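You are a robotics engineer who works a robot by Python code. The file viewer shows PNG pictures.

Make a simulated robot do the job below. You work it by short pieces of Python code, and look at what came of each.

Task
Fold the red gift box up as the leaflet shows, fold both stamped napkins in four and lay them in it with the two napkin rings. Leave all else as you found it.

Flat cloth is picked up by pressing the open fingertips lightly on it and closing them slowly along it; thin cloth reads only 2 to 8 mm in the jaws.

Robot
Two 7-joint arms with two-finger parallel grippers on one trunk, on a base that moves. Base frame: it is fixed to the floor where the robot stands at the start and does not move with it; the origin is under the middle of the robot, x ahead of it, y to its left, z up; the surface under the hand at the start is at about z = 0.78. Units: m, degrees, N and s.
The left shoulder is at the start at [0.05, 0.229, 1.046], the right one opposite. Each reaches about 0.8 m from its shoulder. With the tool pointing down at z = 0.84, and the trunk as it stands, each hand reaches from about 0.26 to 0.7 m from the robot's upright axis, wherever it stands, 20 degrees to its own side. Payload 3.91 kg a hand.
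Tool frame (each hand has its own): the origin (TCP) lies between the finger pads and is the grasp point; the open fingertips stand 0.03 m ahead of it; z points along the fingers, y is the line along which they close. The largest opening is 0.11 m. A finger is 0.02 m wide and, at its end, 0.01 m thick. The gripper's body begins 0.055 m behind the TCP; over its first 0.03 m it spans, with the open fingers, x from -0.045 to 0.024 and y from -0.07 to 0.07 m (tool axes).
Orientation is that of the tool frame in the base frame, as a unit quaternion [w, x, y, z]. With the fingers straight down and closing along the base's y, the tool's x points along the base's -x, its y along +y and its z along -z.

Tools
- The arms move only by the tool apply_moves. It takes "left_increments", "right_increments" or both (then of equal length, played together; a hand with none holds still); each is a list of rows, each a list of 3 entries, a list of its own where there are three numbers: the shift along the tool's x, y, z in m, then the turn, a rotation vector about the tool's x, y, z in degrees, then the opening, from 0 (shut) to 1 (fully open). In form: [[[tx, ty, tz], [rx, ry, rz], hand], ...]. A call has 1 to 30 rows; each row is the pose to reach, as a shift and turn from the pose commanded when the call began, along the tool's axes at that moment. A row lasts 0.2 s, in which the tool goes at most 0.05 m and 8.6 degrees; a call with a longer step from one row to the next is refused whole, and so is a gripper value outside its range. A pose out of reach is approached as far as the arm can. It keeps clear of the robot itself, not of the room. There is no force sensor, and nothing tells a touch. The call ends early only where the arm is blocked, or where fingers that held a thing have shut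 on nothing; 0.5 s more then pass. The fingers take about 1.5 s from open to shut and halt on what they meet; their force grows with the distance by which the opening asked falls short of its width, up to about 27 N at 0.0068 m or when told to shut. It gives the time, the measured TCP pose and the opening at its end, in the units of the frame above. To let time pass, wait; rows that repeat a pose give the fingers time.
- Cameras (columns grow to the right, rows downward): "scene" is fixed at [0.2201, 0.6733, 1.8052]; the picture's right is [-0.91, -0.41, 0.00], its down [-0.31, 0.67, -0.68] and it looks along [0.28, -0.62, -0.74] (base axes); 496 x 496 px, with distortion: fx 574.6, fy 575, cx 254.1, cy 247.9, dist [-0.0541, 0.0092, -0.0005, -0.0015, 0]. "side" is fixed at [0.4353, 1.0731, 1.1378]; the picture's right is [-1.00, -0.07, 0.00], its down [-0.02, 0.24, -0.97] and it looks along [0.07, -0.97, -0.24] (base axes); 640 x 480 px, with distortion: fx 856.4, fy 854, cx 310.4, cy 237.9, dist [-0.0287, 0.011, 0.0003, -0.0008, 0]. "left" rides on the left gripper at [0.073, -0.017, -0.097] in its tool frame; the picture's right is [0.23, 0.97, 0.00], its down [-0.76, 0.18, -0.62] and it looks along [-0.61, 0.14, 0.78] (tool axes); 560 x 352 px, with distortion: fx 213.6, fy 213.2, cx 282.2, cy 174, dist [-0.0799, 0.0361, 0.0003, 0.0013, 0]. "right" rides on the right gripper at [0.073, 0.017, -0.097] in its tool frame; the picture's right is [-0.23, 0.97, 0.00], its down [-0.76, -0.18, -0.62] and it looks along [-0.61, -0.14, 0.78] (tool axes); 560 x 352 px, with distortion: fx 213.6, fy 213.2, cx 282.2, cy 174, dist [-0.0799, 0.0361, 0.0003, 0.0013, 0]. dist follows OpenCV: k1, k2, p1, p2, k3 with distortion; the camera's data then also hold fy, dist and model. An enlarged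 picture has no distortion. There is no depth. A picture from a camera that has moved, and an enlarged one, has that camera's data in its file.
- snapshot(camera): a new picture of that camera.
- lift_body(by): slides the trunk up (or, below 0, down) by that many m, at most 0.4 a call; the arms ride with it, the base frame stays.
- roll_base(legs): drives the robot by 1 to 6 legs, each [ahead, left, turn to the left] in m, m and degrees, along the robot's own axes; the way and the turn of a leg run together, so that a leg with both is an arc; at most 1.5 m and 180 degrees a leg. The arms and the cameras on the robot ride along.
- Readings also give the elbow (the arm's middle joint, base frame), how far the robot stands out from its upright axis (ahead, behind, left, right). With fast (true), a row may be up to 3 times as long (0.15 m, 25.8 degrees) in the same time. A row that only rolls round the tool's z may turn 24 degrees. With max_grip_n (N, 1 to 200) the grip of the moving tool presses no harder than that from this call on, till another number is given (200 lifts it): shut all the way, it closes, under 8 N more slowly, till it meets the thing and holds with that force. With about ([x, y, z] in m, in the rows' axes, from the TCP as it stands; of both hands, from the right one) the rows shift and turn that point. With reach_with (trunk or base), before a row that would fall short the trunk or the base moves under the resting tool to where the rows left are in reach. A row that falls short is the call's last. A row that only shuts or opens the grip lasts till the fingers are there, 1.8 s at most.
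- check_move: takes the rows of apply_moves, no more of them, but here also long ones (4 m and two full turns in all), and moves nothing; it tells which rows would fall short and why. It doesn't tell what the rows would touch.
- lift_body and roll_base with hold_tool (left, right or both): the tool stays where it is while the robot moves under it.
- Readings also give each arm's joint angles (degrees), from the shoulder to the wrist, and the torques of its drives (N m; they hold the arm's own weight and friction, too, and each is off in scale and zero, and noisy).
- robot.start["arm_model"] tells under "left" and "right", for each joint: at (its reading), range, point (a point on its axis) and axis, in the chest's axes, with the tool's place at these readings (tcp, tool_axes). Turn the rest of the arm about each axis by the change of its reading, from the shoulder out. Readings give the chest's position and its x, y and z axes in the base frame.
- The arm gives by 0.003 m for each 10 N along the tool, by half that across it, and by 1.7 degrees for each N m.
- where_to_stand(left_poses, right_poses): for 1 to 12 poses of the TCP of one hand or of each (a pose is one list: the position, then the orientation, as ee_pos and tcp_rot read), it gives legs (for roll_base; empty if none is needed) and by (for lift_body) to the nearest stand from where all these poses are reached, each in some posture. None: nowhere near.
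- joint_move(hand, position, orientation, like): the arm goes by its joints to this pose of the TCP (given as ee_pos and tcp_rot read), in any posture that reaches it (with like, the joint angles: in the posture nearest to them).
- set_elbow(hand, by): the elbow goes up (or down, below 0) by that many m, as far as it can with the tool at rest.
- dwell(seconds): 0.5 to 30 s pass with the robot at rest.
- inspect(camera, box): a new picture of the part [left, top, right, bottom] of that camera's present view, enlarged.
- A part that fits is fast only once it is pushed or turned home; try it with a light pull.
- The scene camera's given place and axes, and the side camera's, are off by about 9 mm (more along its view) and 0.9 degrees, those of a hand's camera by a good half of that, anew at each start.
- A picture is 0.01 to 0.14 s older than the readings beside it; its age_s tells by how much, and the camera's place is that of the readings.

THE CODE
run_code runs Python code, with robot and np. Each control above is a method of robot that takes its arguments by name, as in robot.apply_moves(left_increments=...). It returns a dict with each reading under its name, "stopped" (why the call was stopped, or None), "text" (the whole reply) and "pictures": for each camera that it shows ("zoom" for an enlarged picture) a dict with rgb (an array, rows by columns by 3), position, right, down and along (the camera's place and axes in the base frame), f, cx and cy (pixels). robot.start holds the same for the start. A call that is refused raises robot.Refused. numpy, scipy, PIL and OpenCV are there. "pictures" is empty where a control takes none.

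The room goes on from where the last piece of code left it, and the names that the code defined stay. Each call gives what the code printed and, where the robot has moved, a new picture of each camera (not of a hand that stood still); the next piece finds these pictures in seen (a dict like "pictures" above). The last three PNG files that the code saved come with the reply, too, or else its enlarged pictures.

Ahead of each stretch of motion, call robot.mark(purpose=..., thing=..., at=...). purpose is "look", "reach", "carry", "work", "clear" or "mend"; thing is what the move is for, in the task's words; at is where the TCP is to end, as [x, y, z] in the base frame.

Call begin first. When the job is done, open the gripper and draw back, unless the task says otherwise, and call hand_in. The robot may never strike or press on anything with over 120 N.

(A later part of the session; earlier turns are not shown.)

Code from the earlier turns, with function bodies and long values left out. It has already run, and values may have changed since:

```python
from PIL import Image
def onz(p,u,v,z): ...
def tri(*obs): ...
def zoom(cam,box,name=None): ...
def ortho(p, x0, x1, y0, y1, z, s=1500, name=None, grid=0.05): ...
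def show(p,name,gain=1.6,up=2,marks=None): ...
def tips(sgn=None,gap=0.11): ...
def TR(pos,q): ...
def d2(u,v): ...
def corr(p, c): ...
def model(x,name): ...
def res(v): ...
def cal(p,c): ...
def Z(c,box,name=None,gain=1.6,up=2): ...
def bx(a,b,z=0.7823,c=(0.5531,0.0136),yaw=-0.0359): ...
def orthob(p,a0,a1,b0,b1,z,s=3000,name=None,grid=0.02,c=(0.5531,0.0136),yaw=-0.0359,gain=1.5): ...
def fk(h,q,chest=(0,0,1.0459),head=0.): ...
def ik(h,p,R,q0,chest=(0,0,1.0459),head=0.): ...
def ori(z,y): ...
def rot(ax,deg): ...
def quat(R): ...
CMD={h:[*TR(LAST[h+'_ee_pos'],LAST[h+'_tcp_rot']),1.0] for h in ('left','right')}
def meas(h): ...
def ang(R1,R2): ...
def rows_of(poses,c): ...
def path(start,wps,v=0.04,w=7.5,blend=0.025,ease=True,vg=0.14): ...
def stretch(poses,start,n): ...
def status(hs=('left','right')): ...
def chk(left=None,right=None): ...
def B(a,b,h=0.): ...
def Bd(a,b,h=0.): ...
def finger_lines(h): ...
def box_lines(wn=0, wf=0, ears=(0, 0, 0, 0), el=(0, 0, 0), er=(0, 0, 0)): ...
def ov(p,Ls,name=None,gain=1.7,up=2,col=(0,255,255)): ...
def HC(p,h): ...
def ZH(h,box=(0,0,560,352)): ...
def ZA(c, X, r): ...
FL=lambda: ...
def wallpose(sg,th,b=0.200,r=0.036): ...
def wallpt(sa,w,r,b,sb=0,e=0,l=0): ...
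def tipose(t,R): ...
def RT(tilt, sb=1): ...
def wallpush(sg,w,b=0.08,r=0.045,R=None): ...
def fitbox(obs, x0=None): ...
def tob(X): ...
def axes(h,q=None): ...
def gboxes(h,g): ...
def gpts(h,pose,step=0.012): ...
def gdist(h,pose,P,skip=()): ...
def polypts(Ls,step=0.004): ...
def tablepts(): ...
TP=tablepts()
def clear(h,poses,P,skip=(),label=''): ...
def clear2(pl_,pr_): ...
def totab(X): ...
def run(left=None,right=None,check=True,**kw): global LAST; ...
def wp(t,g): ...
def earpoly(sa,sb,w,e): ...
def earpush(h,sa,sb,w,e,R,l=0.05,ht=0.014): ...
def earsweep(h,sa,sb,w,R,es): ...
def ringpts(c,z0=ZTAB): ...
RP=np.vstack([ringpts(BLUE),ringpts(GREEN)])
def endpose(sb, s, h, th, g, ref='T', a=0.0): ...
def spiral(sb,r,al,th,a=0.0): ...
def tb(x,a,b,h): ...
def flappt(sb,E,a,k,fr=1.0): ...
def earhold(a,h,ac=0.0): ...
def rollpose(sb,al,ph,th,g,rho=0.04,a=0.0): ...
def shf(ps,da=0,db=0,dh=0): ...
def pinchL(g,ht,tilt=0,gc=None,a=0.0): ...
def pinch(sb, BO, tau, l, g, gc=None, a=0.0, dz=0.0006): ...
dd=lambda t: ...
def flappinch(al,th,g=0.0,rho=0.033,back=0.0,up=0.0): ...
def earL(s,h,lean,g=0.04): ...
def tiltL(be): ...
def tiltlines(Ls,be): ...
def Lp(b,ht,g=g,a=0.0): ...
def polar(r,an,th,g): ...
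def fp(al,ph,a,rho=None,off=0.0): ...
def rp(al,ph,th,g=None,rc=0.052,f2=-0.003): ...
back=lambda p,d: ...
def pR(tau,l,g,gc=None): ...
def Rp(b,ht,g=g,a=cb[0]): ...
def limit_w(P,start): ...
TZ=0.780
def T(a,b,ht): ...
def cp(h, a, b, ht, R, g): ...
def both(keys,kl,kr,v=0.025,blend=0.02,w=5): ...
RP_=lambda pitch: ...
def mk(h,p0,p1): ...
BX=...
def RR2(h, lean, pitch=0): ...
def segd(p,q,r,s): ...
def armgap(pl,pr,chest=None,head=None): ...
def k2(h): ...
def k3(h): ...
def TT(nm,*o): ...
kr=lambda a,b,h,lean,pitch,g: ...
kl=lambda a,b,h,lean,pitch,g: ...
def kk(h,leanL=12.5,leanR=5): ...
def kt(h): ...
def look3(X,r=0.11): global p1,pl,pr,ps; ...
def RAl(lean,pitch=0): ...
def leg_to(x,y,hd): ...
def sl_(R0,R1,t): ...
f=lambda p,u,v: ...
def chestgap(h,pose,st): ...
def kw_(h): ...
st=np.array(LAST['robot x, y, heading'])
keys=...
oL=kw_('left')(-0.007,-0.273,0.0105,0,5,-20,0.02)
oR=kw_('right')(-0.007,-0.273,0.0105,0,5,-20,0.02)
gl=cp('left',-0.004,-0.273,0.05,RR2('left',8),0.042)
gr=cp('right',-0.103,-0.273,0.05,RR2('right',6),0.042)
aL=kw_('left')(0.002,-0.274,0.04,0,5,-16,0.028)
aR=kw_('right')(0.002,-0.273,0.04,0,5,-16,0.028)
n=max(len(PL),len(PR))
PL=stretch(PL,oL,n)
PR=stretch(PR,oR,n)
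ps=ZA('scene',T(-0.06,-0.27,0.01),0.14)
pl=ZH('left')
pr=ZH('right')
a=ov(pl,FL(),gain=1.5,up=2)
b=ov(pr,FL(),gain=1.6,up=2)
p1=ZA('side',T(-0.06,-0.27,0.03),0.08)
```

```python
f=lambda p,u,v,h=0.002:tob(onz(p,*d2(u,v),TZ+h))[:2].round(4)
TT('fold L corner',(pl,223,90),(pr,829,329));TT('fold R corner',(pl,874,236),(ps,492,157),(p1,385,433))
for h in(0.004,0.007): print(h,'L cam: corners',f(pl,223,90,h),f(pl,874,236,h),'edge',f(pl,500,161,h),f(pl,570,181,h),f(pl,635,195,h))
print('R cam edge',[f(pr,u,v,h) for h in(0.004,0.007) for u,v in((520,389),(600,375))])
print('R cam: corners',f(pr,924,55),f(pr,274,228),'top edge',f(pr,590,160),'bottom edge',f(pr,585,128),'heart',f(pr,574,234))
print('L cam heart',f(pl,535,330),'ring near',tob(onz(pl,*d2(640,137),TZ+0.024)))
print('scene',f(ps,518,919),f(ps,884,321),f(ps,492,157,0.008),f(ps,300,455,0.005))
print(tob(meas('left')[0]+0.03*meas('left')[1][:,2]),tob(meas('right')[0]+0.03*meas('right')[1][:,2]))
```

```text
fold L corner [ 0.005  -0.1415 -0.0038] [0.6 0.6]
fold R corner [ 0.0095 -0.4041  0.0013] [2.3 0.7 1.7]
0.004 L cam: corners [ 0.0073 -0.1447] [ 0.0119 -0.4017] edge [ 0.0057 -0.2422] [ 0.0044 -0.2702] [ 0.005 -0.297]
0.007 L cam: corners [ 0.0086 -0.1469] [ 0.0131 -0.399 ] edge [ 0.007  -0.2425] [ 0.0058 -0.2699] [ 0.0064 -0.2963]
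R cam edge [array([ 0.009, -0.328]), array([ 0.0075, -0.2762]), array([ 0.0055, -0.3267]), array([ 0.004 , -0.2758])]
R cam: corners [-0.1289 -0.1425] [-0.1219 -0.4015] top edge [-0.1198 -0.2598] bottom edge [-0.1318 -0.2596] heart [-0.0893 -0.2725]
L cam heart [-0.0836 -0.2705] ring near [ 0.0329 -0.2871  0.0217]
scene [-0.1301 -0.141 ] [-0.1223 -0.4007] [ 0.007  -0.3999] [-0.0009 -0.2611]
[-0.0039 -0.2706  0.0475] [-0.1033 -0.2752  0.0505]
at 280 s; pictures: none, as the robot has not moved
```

```python
gl=cp('left',-0.003,-0.273,0.0012,RR2('left',6),0.046);gr=cp('right',-0.106,-0.272,0.0018,RR2('right',6),0.046)
PL=path(CMD['left'],[cp('left',-0.003,-0.273,0.016,RR2('left',6),0.046)+(0.018,),gl+(0.007,)],blend=0.01)
PR=path(CMD['right'],[cp('right',-0.106,-0.272,0.016,RR2('right',6),0.046)+(0.018,),gr+(0.007,)],blend=0.01)
clear2(PL,PR);armgap(gl,gr)
robot.mark(purpose='reach',thing='white stamped napkin (second fold)',at=[float(x) for x in gl[0]])
run(left=PL,right=PR)
status()
pl=ZH('left',(200,70,380,183));pr=ZH('right',(190,70,370,183))
a=ov(pl,[],gain=1.5,up=2);b=ov(pr,[],gain=1.6,up=2);Image.fromarray(np.vstack([a,b])).save('s2.png')
ps=ZA('scene',T(-0.055,-0.27,0.01),0.08); ov(ps,[], 's3.png',gain=1.5,up=2)
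```

```text
hands: min 31.4 mm ('side', 0, array([-0.068, -0.302,  0.139]))
left [  87.  -14. -104.   43.  104.  -80. -102.] err 0.0 0.0 elb [0.515 0.    1.055]
right [  88.   46. -102.  118. -102.   75. -128.] err 0.0 0.0 elb [ 0.183 -0.468  1.065]
forearm axes gap 0.145
left pos [ 0.5368 -0.2895  0.8132] err mm [0.4 0.4 1.6] ang 0.2 gap 0.0446 q [87.8, -14.5, -105.2, 42.7, 105.6, -79.9, -102.1] tq [17.4, -0.74, 3.19, -0.45, 0.04, 0.17, 0.09] elb [0.515, -0.0008, 1.058]
right pos [ 0.4272 -0.2811  0.8147] err mm [-0.5  0.   0.9] ang 0.2 gap 0.0443 q [88.3, 45.9, -102.0, 117.9, -102.3, 75.1, -128.4] tq [10.66, 1.04, 4.58, 1.82, 0.15, 0.03, 0.09] elb [0.1821, -0.4681, 1.0641]
t 281.4 chest [0.1483, 0.0506, 1.0749] base [0.1491, 0.0495, -28.8]
at 281 s; pictures: scene, right, left, side, s2.png, s3.png
```

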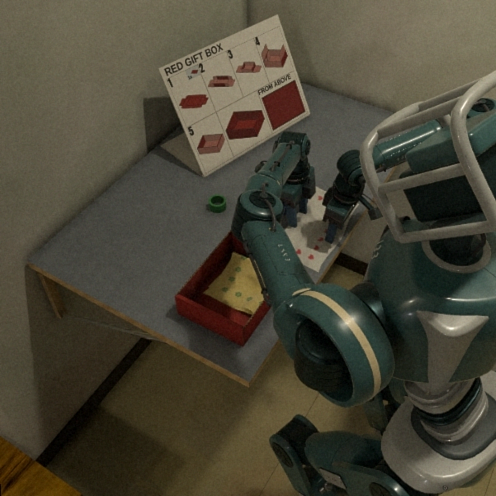

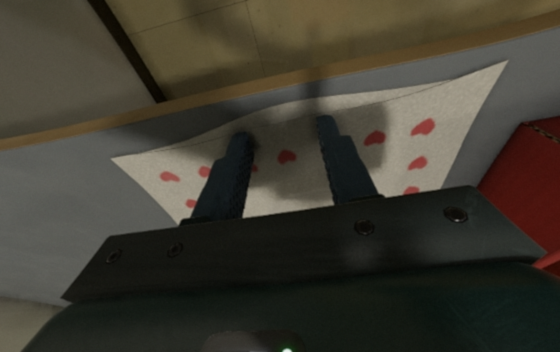

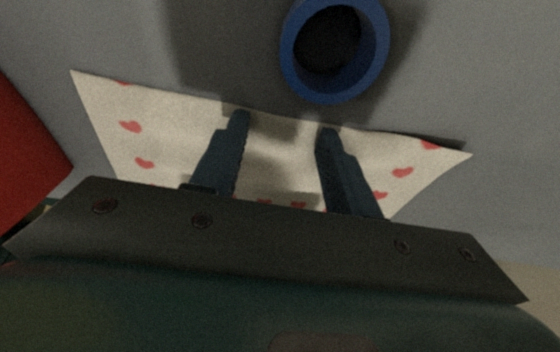

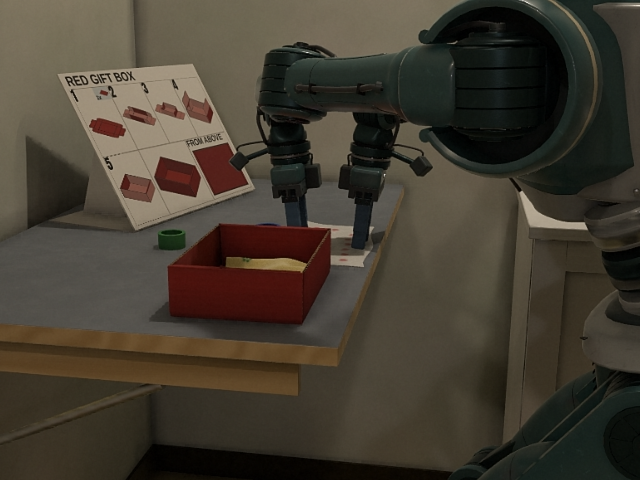

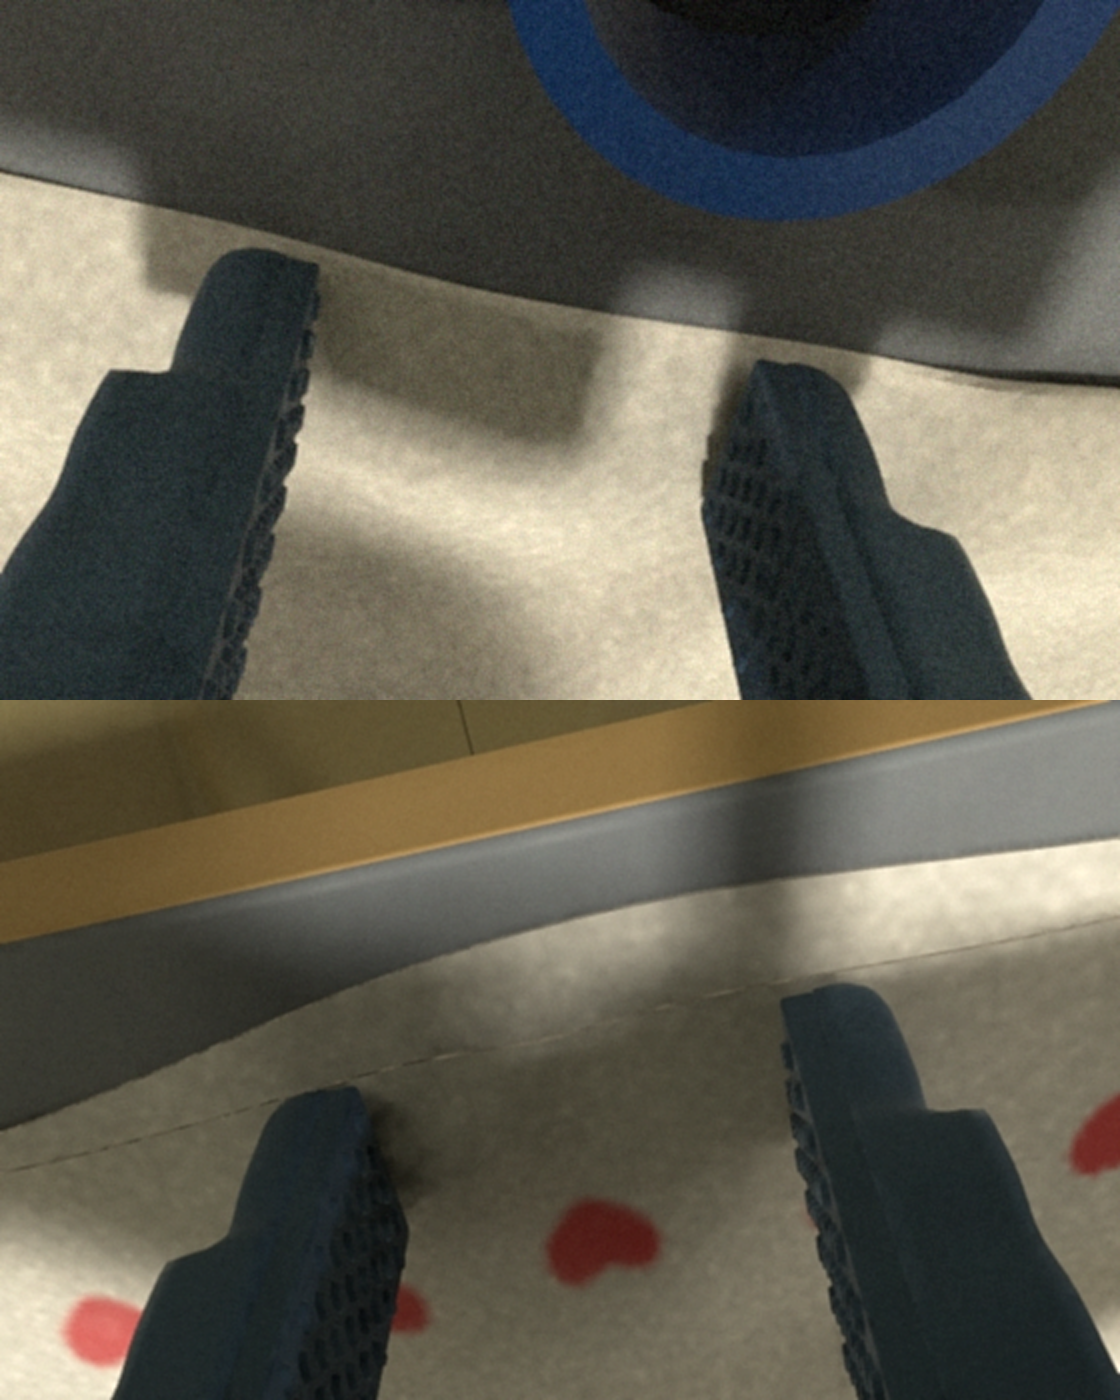

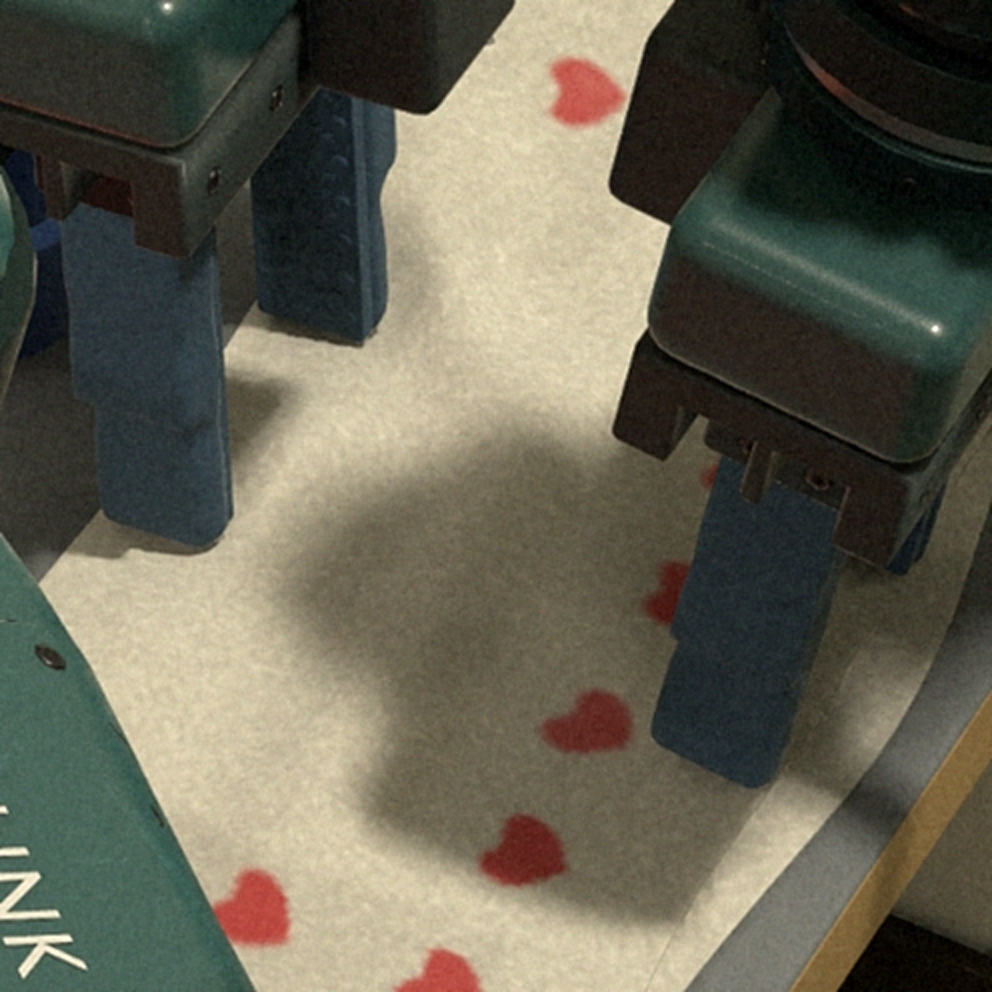

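```python
gr=cp('right',-0.106,-0.272,0.0002,RR2('right',6),0.046)
run(left=[gl,gl,(gl[0],gl[1],0.0)],right=[gr,gr,(gr[0],gr[1],0.0)],max_grip_n=12)
status()
pl=ZH('left',(200,70,380,183));pr=ZH('right',(190,70,370,183))
a=ov(pl,[],gain=1.5,up=2);b=ov(pr,[],gain=1.6,up=2);Image.fromarray(np.vstack([a,b])).save('s2.png')
ps=ZA('scene',T(-0.055,-0.27,0.01),0.11); ov(ps,[], 's3.png',gain=1.5,up=2)
```

```text
left pos [ 0.5361 -0.2894  0.8132] err mm [-0.3  0.5  1.6] ang 0.3 gap 0.0029 q [87.8, -14.2, -105.0, 43.5, 105.2, -79.6, -101.7] tq [17.47, -0.21, 3.46, -0.6, -0.04, 0.14, 0.06] elb [0.516, 0.0009, 1.0578]
right pos [ 0.4276 -0.2812  0.8146] err mm [-0.1 -0.1  2.4] ang 0.3 gap 0.004 q [88.1, 46.0, -101.9, 117.8, -102.2, 74.9, -128.7] tq [9.63, 1.33, 4.07, 1.94, 0.22, -0.06, 0.13] elb [0.181, -0.4682, 1.0632]
t 285.0 chest [0.1483, 0.0506, 1.0749] base [0.1491, 0.0495, -28.8]
at 285 s; pictures: scene, right, left, side, s2.png, s3.png
```

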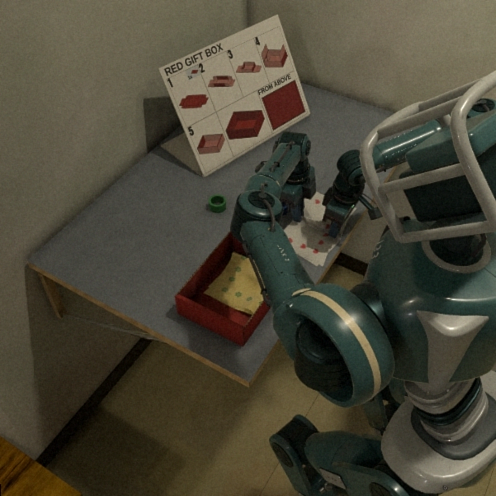

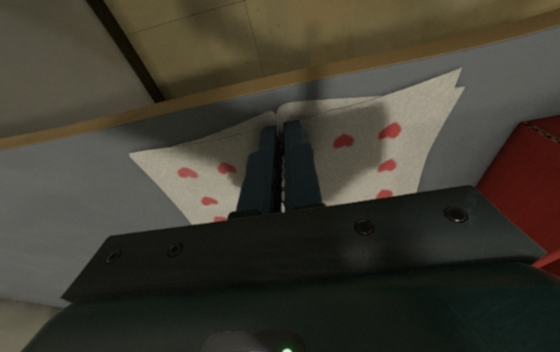

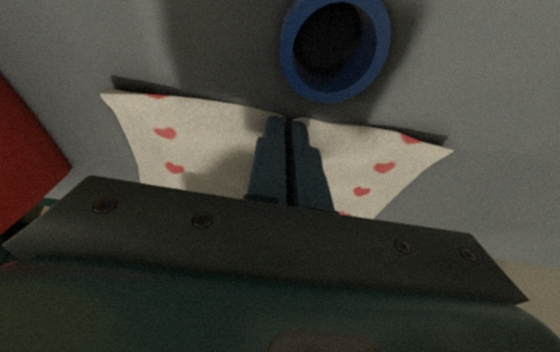

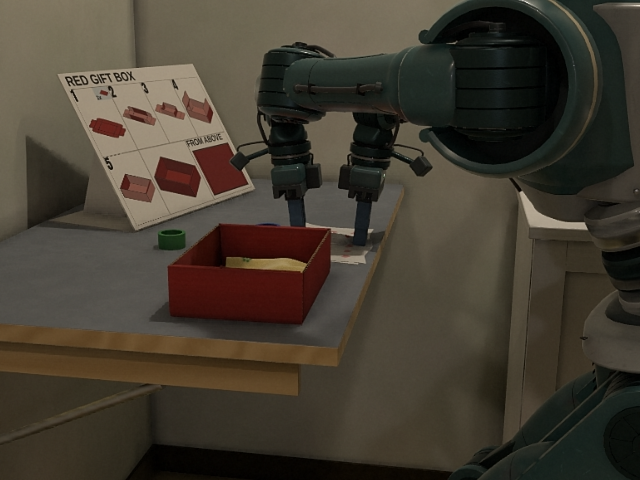

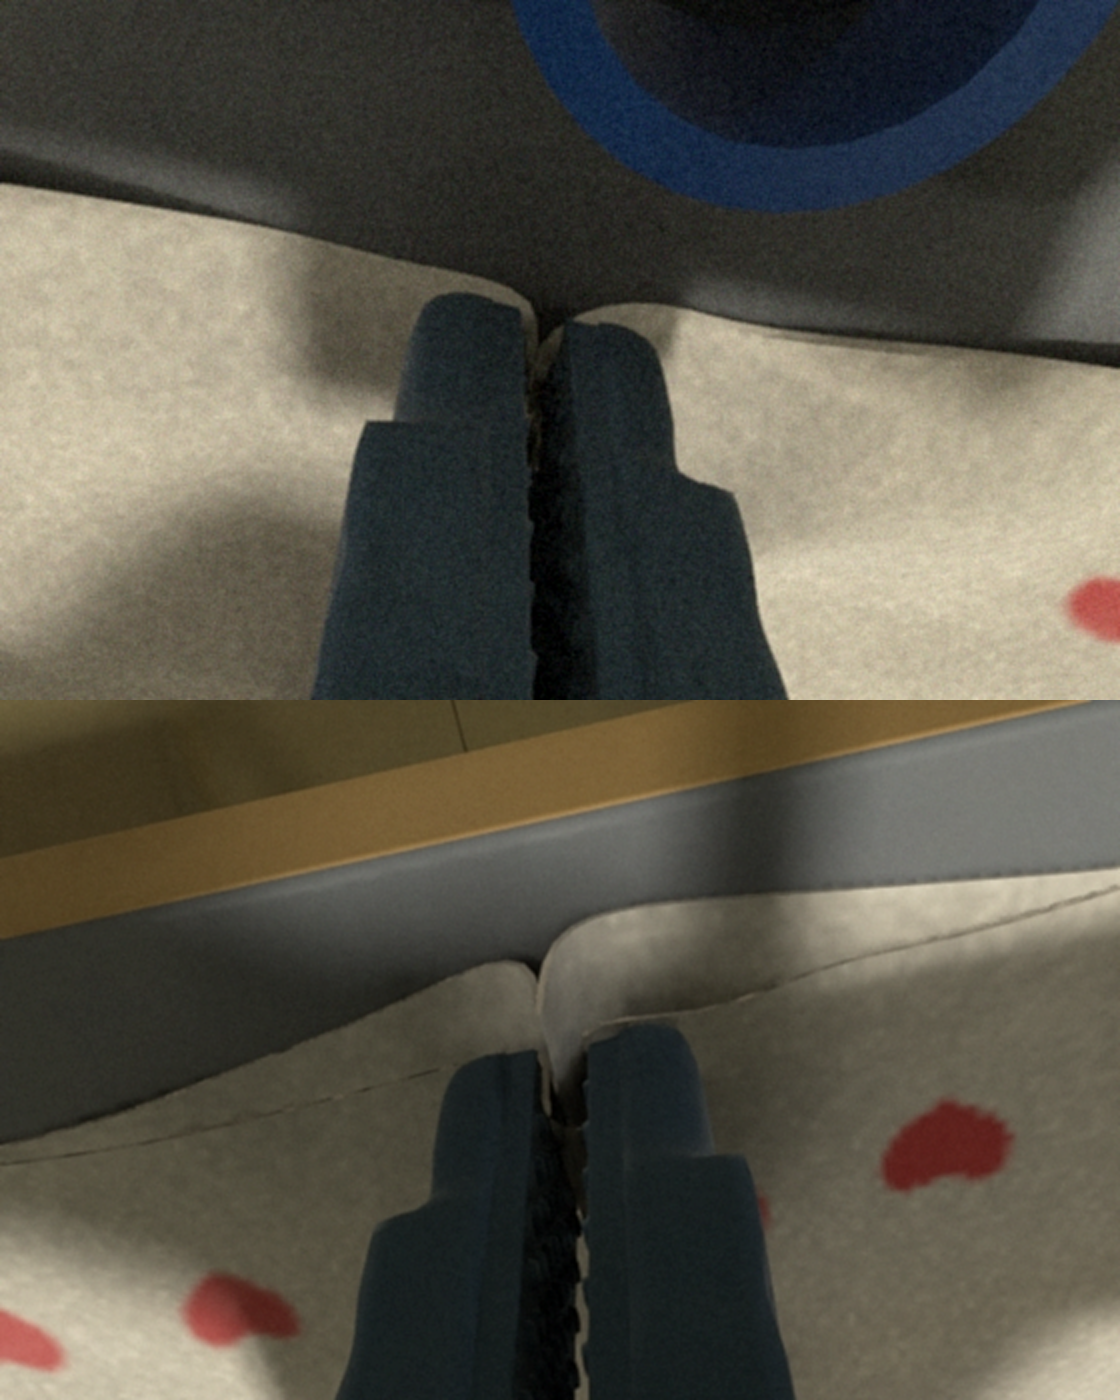

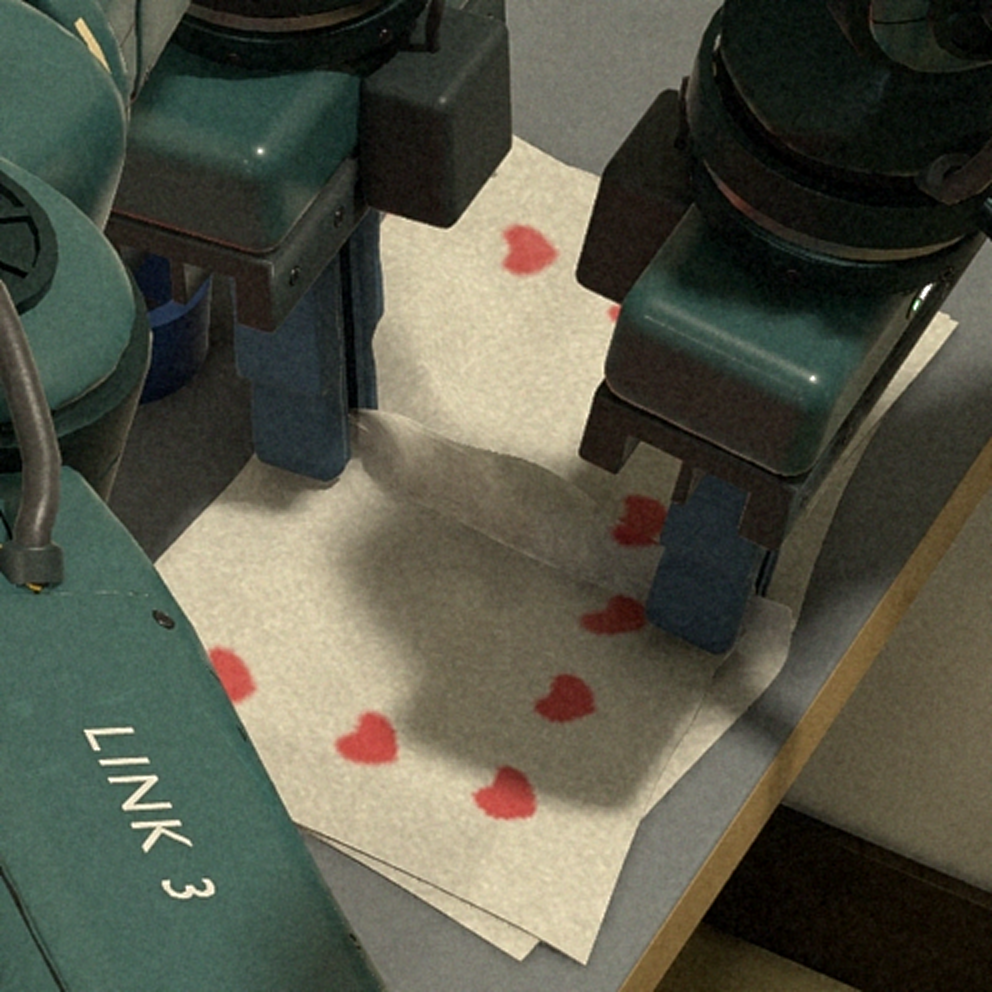

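```python
HS=0.051
keys=[(-0.0545,-0.272,0.06,0,6,6,0,0,0.022),(-0.045,-0.265,0.135,0,6,6,0,0,0.028),(0.002,-0.195,0.162,0,6,6,0,0,0.028)]
PL,PR=both(keys,kt('left'),kt('right'),blend=0.03)
clear2(PL,PR);clear('left',PL,RP);armgap(PL[-1],PR[-1])
robot.mark(purpose='work',thing='white stamped napkin (second fold)',at=[float(x) for x in PL[-1][0]])
run(left=PL,right=PR)
status()
look3(B(0,-0.195,0.11),0.1)
```

```text
hands: min 31.1 mm ('side', 10, array([-0.014, -0.157,  0.258]))
 min 18.1 mm row 0 / 11 tip+ at [ 0.027 -0.28   0.022]
left [ 104.    2.  -98.   56.  112.  -93. -104.] err 0.0 0.0 elb [0.562 0.073 1.148]
right [ 104.   28.  -89.  105.  -82.   90. -125.] err 0.0 0.0 elb [ 0.26  -0.42   1.141]
forearm axes gap 0.142
left pos [ 0.602  -0.2184  0.974 ] err mm [ 1.1  0.3 -0.7] ang 0.1 gap 0.0029 q [103.8, 2.4, -97.2, 56.8, 111.0, -93.5, -103.4] tq [23.01, 0.45, 5.8, -1.51, -0.03, -0.09, 0.14] elb [0.5651, 0.074, 1.147]
right pos [ 0.4934 -0.2107  0.9769] err mm [0.4 0.4 0.6] ang 0.3 gap 0.004 q [104.0, 28.1, -89.8, 104.8, -81.0, 89.8, -125.6] tq [12.52, 1.64, 5.8, 0.11, -0.03, -0.07, 0.1] elb [0.2601, -0.4191, 1.1431]
t 287.7 chest [0.1488, 0.0502, 1.0752] base [0.1491, 0.0495, -28.8]
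at 288 s; pictures: scene, right, left, side, s1.png, s2.png, s3.png
```

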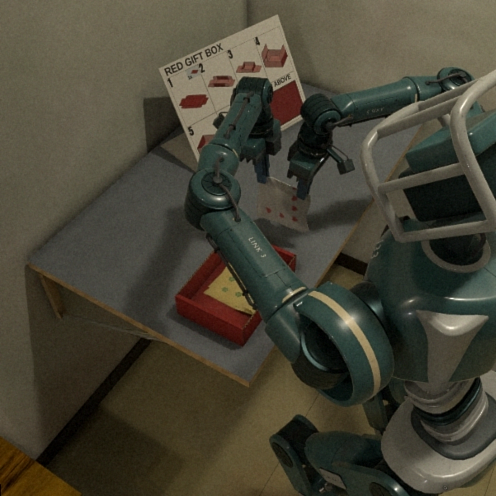

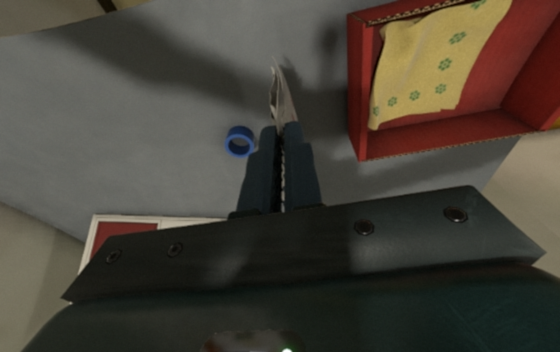

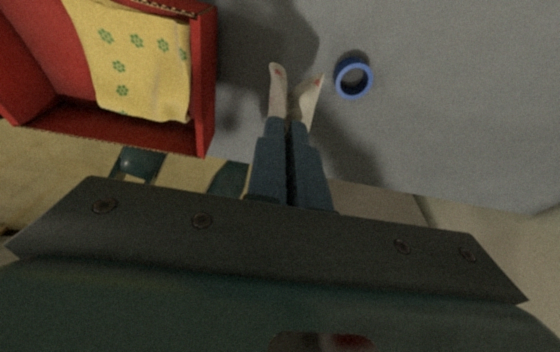

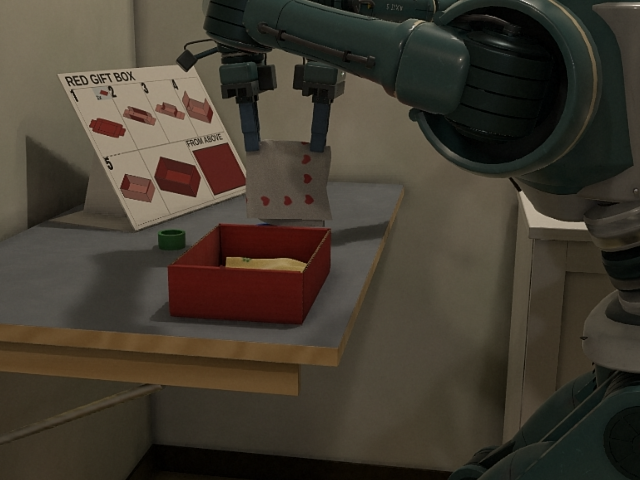

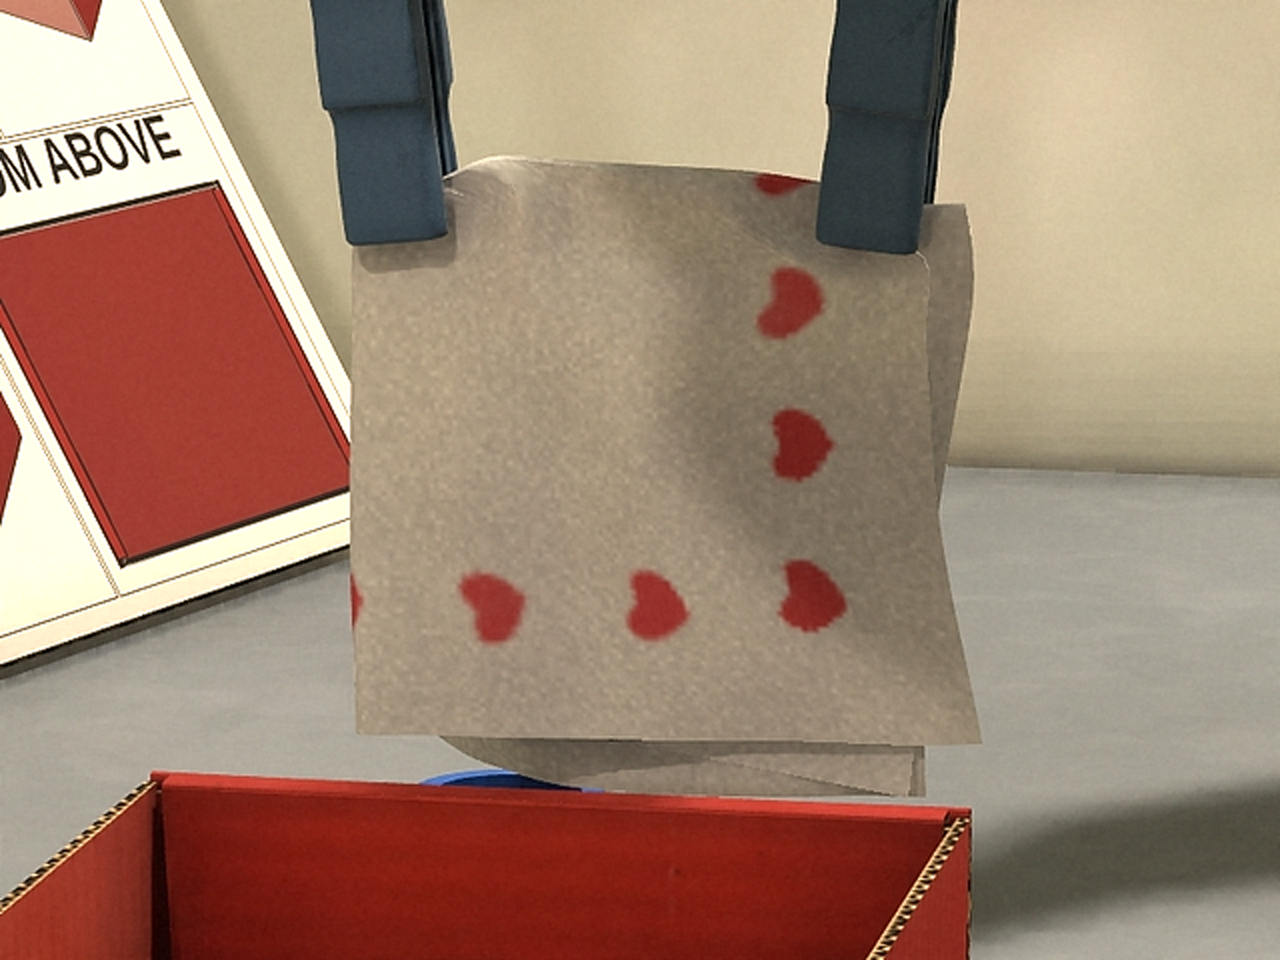

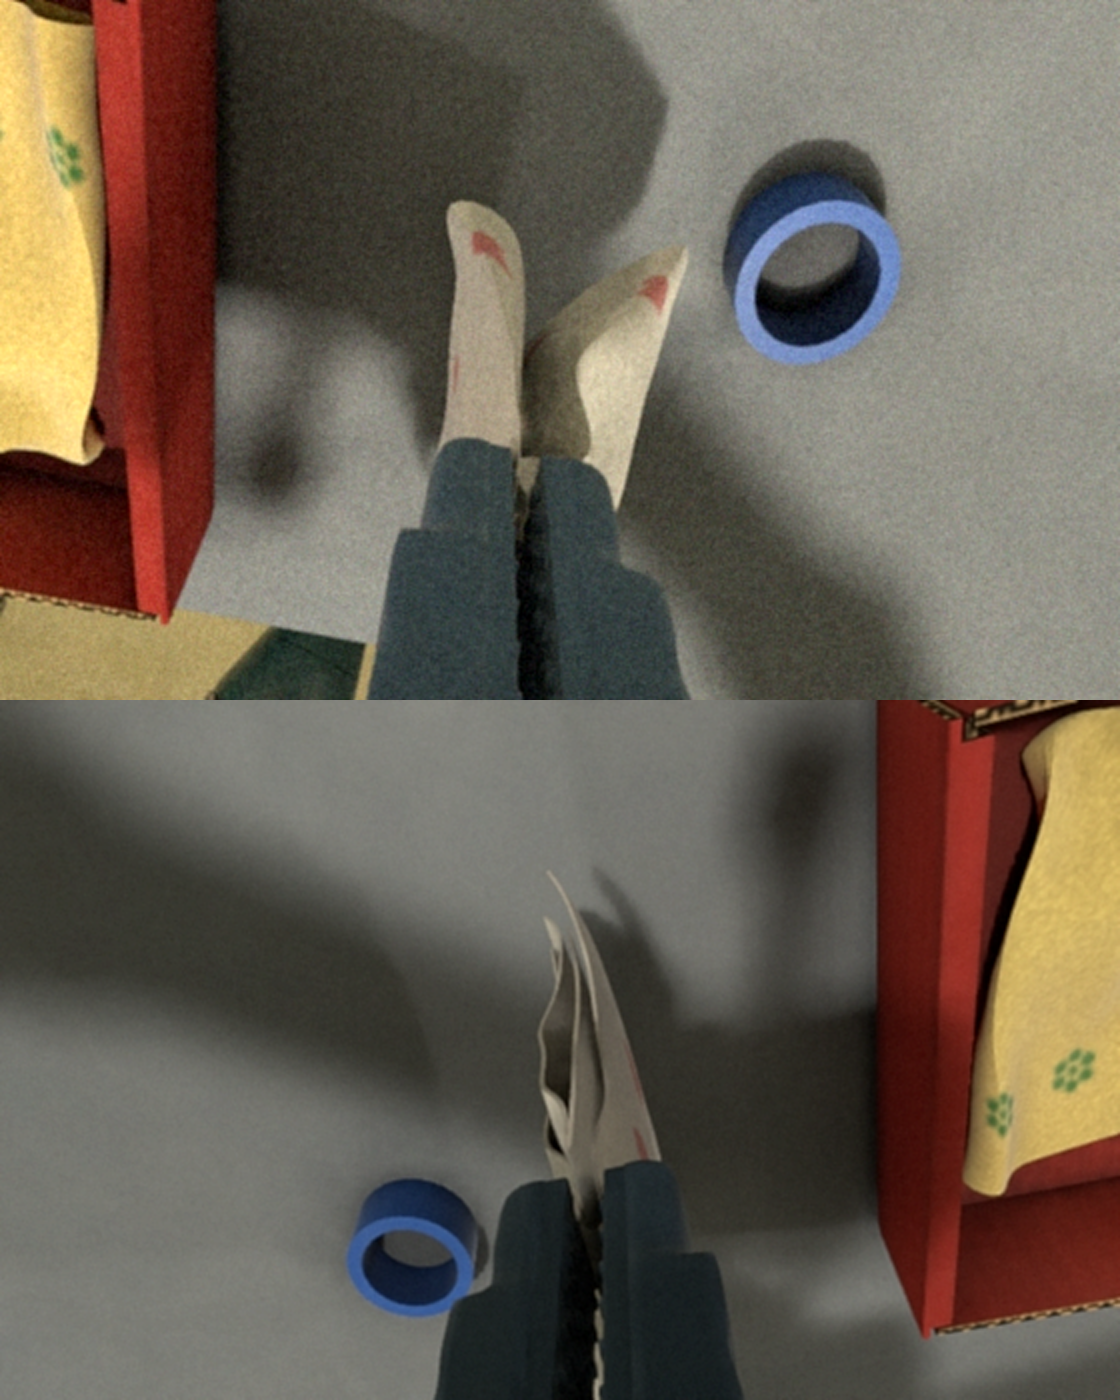

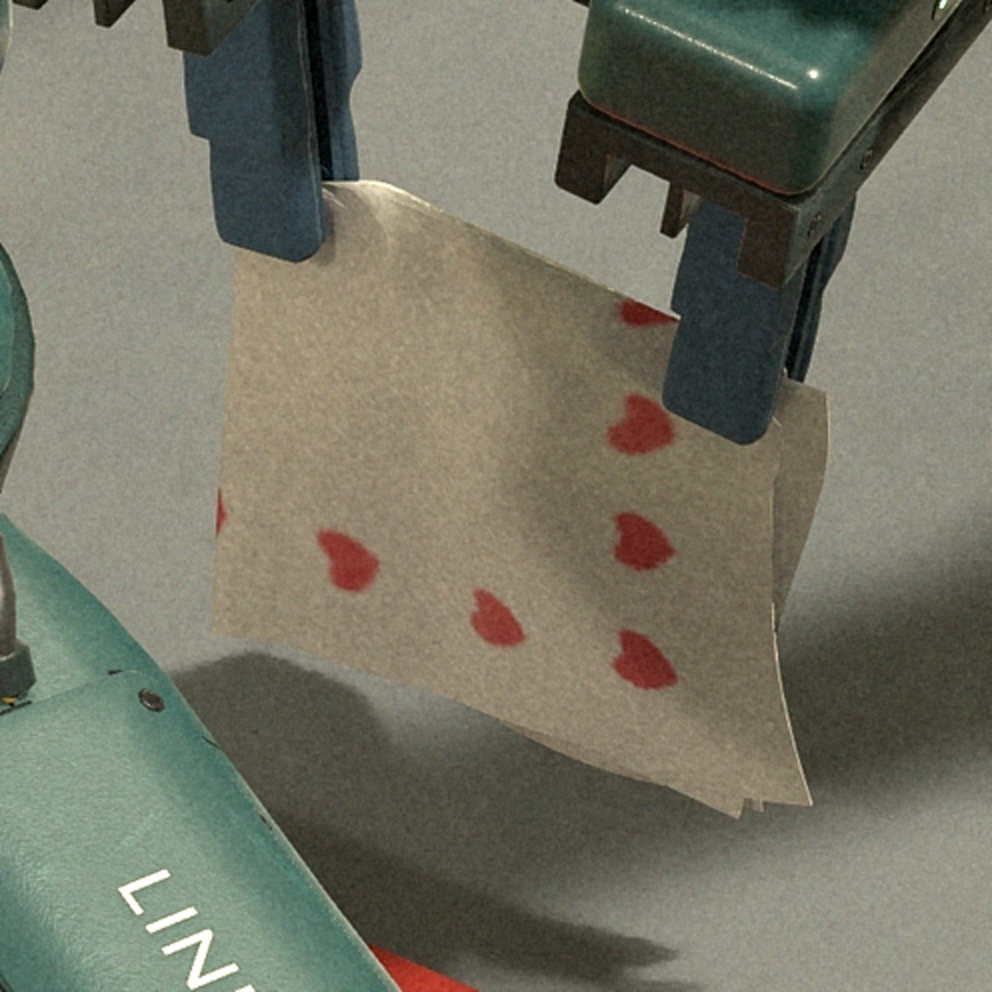

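```python
keys=[(0.003,-0.115,0.146,0,6,6,2,0,0.025),(0.003,-0.075,0.127,0,6,6,4,0,0.022),(0.003,-0.042,0.098,0,6,6,6,0,0.02),(0.003,-0.014,0.062,0,6,6,8,0,0.018),(0.003,0.004,0.04,0,6,6,10,0,0.014),(0.003,0.026,0.018,0,6,6,14,0,0.012)]
PL,PR=both(keys,kt('left'),kt('right'),blend=0.015)
clear2(PL,PR);clear('left',PL,BX);clear('right',PR,BX);armgap(PL[-1],PR[-1]);print(len(PL),min(chestgap('right',p,st) for p in PR))
r=chk(left=PL,right=PR)
```

```text
hands: min 31.0 mm ('side', 16, array([-0.013,  0.034,  0.115]))
 min 12.7 mm row 16 / 17 mid- at [0.083 0.056 0.064]
 min 17.3 mm row 16 / 17 body at [-0.083  0.114  0.065]
left [  92.   53. -104.  107.   98.  -66. -108.] err 0.0 0.0 elb [0.593 0.339 1.077]
right [  93.  -19. -104.   81.  -94.   88. -102.] err 0.0 0.0 elb [ 0.391 -0.206  1.086]
forearm axes gap 0.142
17 0.052102462045607284
17 rows: every row is in reach
at 288 s; pictures: scene, side
```

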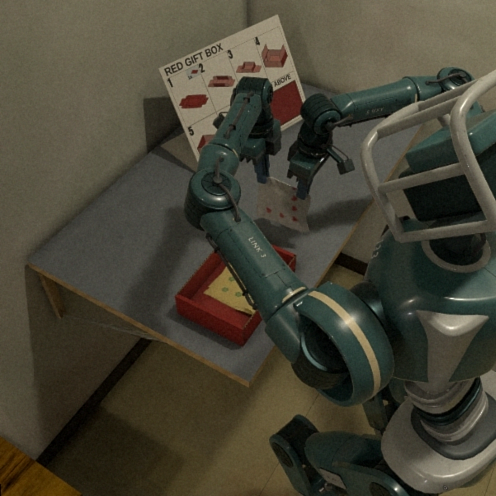

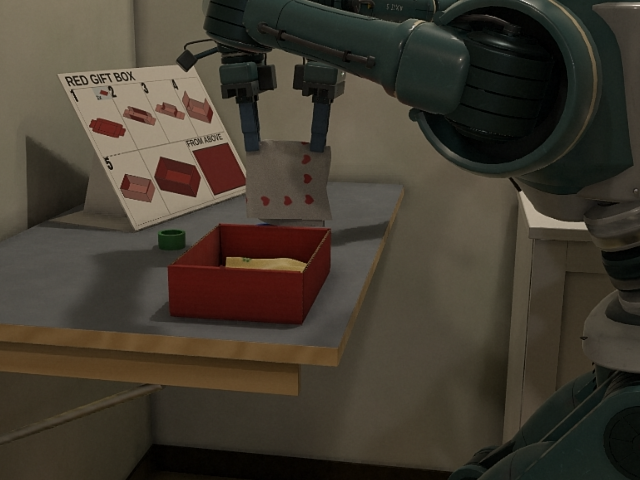

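```python
keys[-1]=(0.003,0.026,0.018,0,6,6,11,0,0.012);keys[-2]=(0.003,0.004,0.04,0,6,6,9,0,0.014)
PL,PR=both(keys,kt('left'),kt('right'),blend=0.015)
robot.mark(purpose='carry',thing='white stamped napkin',at=[float(x) for x in PL[-1][0]])
run(left=PL,right=PR)
status()
ps=ZA('scene',B(0,-0.02,0.02),0.11); ov(ps,[], 's3.png',gain=1.6,up=2)
pl=ZH('left',(220,70,470,227));pr=ZH('right',(80,70,330,227))
a=ov(pl,[],gain=1.8,up=2);b=ov(pr,[],gain=1.8,up=2);Image.fromarray(np.vstack([a,b])).save('s2.png')
p1=ZA('side',B(0,-0.05,0.05),0.07);ov(p1,[],'s1.png',gain=1.8,up=2)
```

```text
left pos [0.6275 0.0062 0.8288] err mm [-0.  -0.2 -1.4] ang 0.1 gap 0.0029 q [93.6, 51.5, -105.5, 106.0, 97.7, -68.2, -106.5] tq [17.2, -0.62, 7.64, -0.27, 0.04, 0.07, 0.1] elb [0.5972, 0.328, 1.0811]
right pos [0.5195 0.0139 0.8326] err mm [-0.2 -0.2  0.8] ang 0.4 gap 0.004 q [95.0, -17.6, -104.3, 83.7, -91.8, 84.1, -101.5] tq [11.15, 2.62, 5.62, 0.89, 0.07, 0.18, 0.08] elb [0.389, -0.2159, 1.0942]
t 292.3 chest [0.1489, 0.0502, 1.0733] base [0.1491, 0.0495, -28.8]
at 292 s; pictures: scene, right, left, side, s3.png, s2.png, s1.png
```

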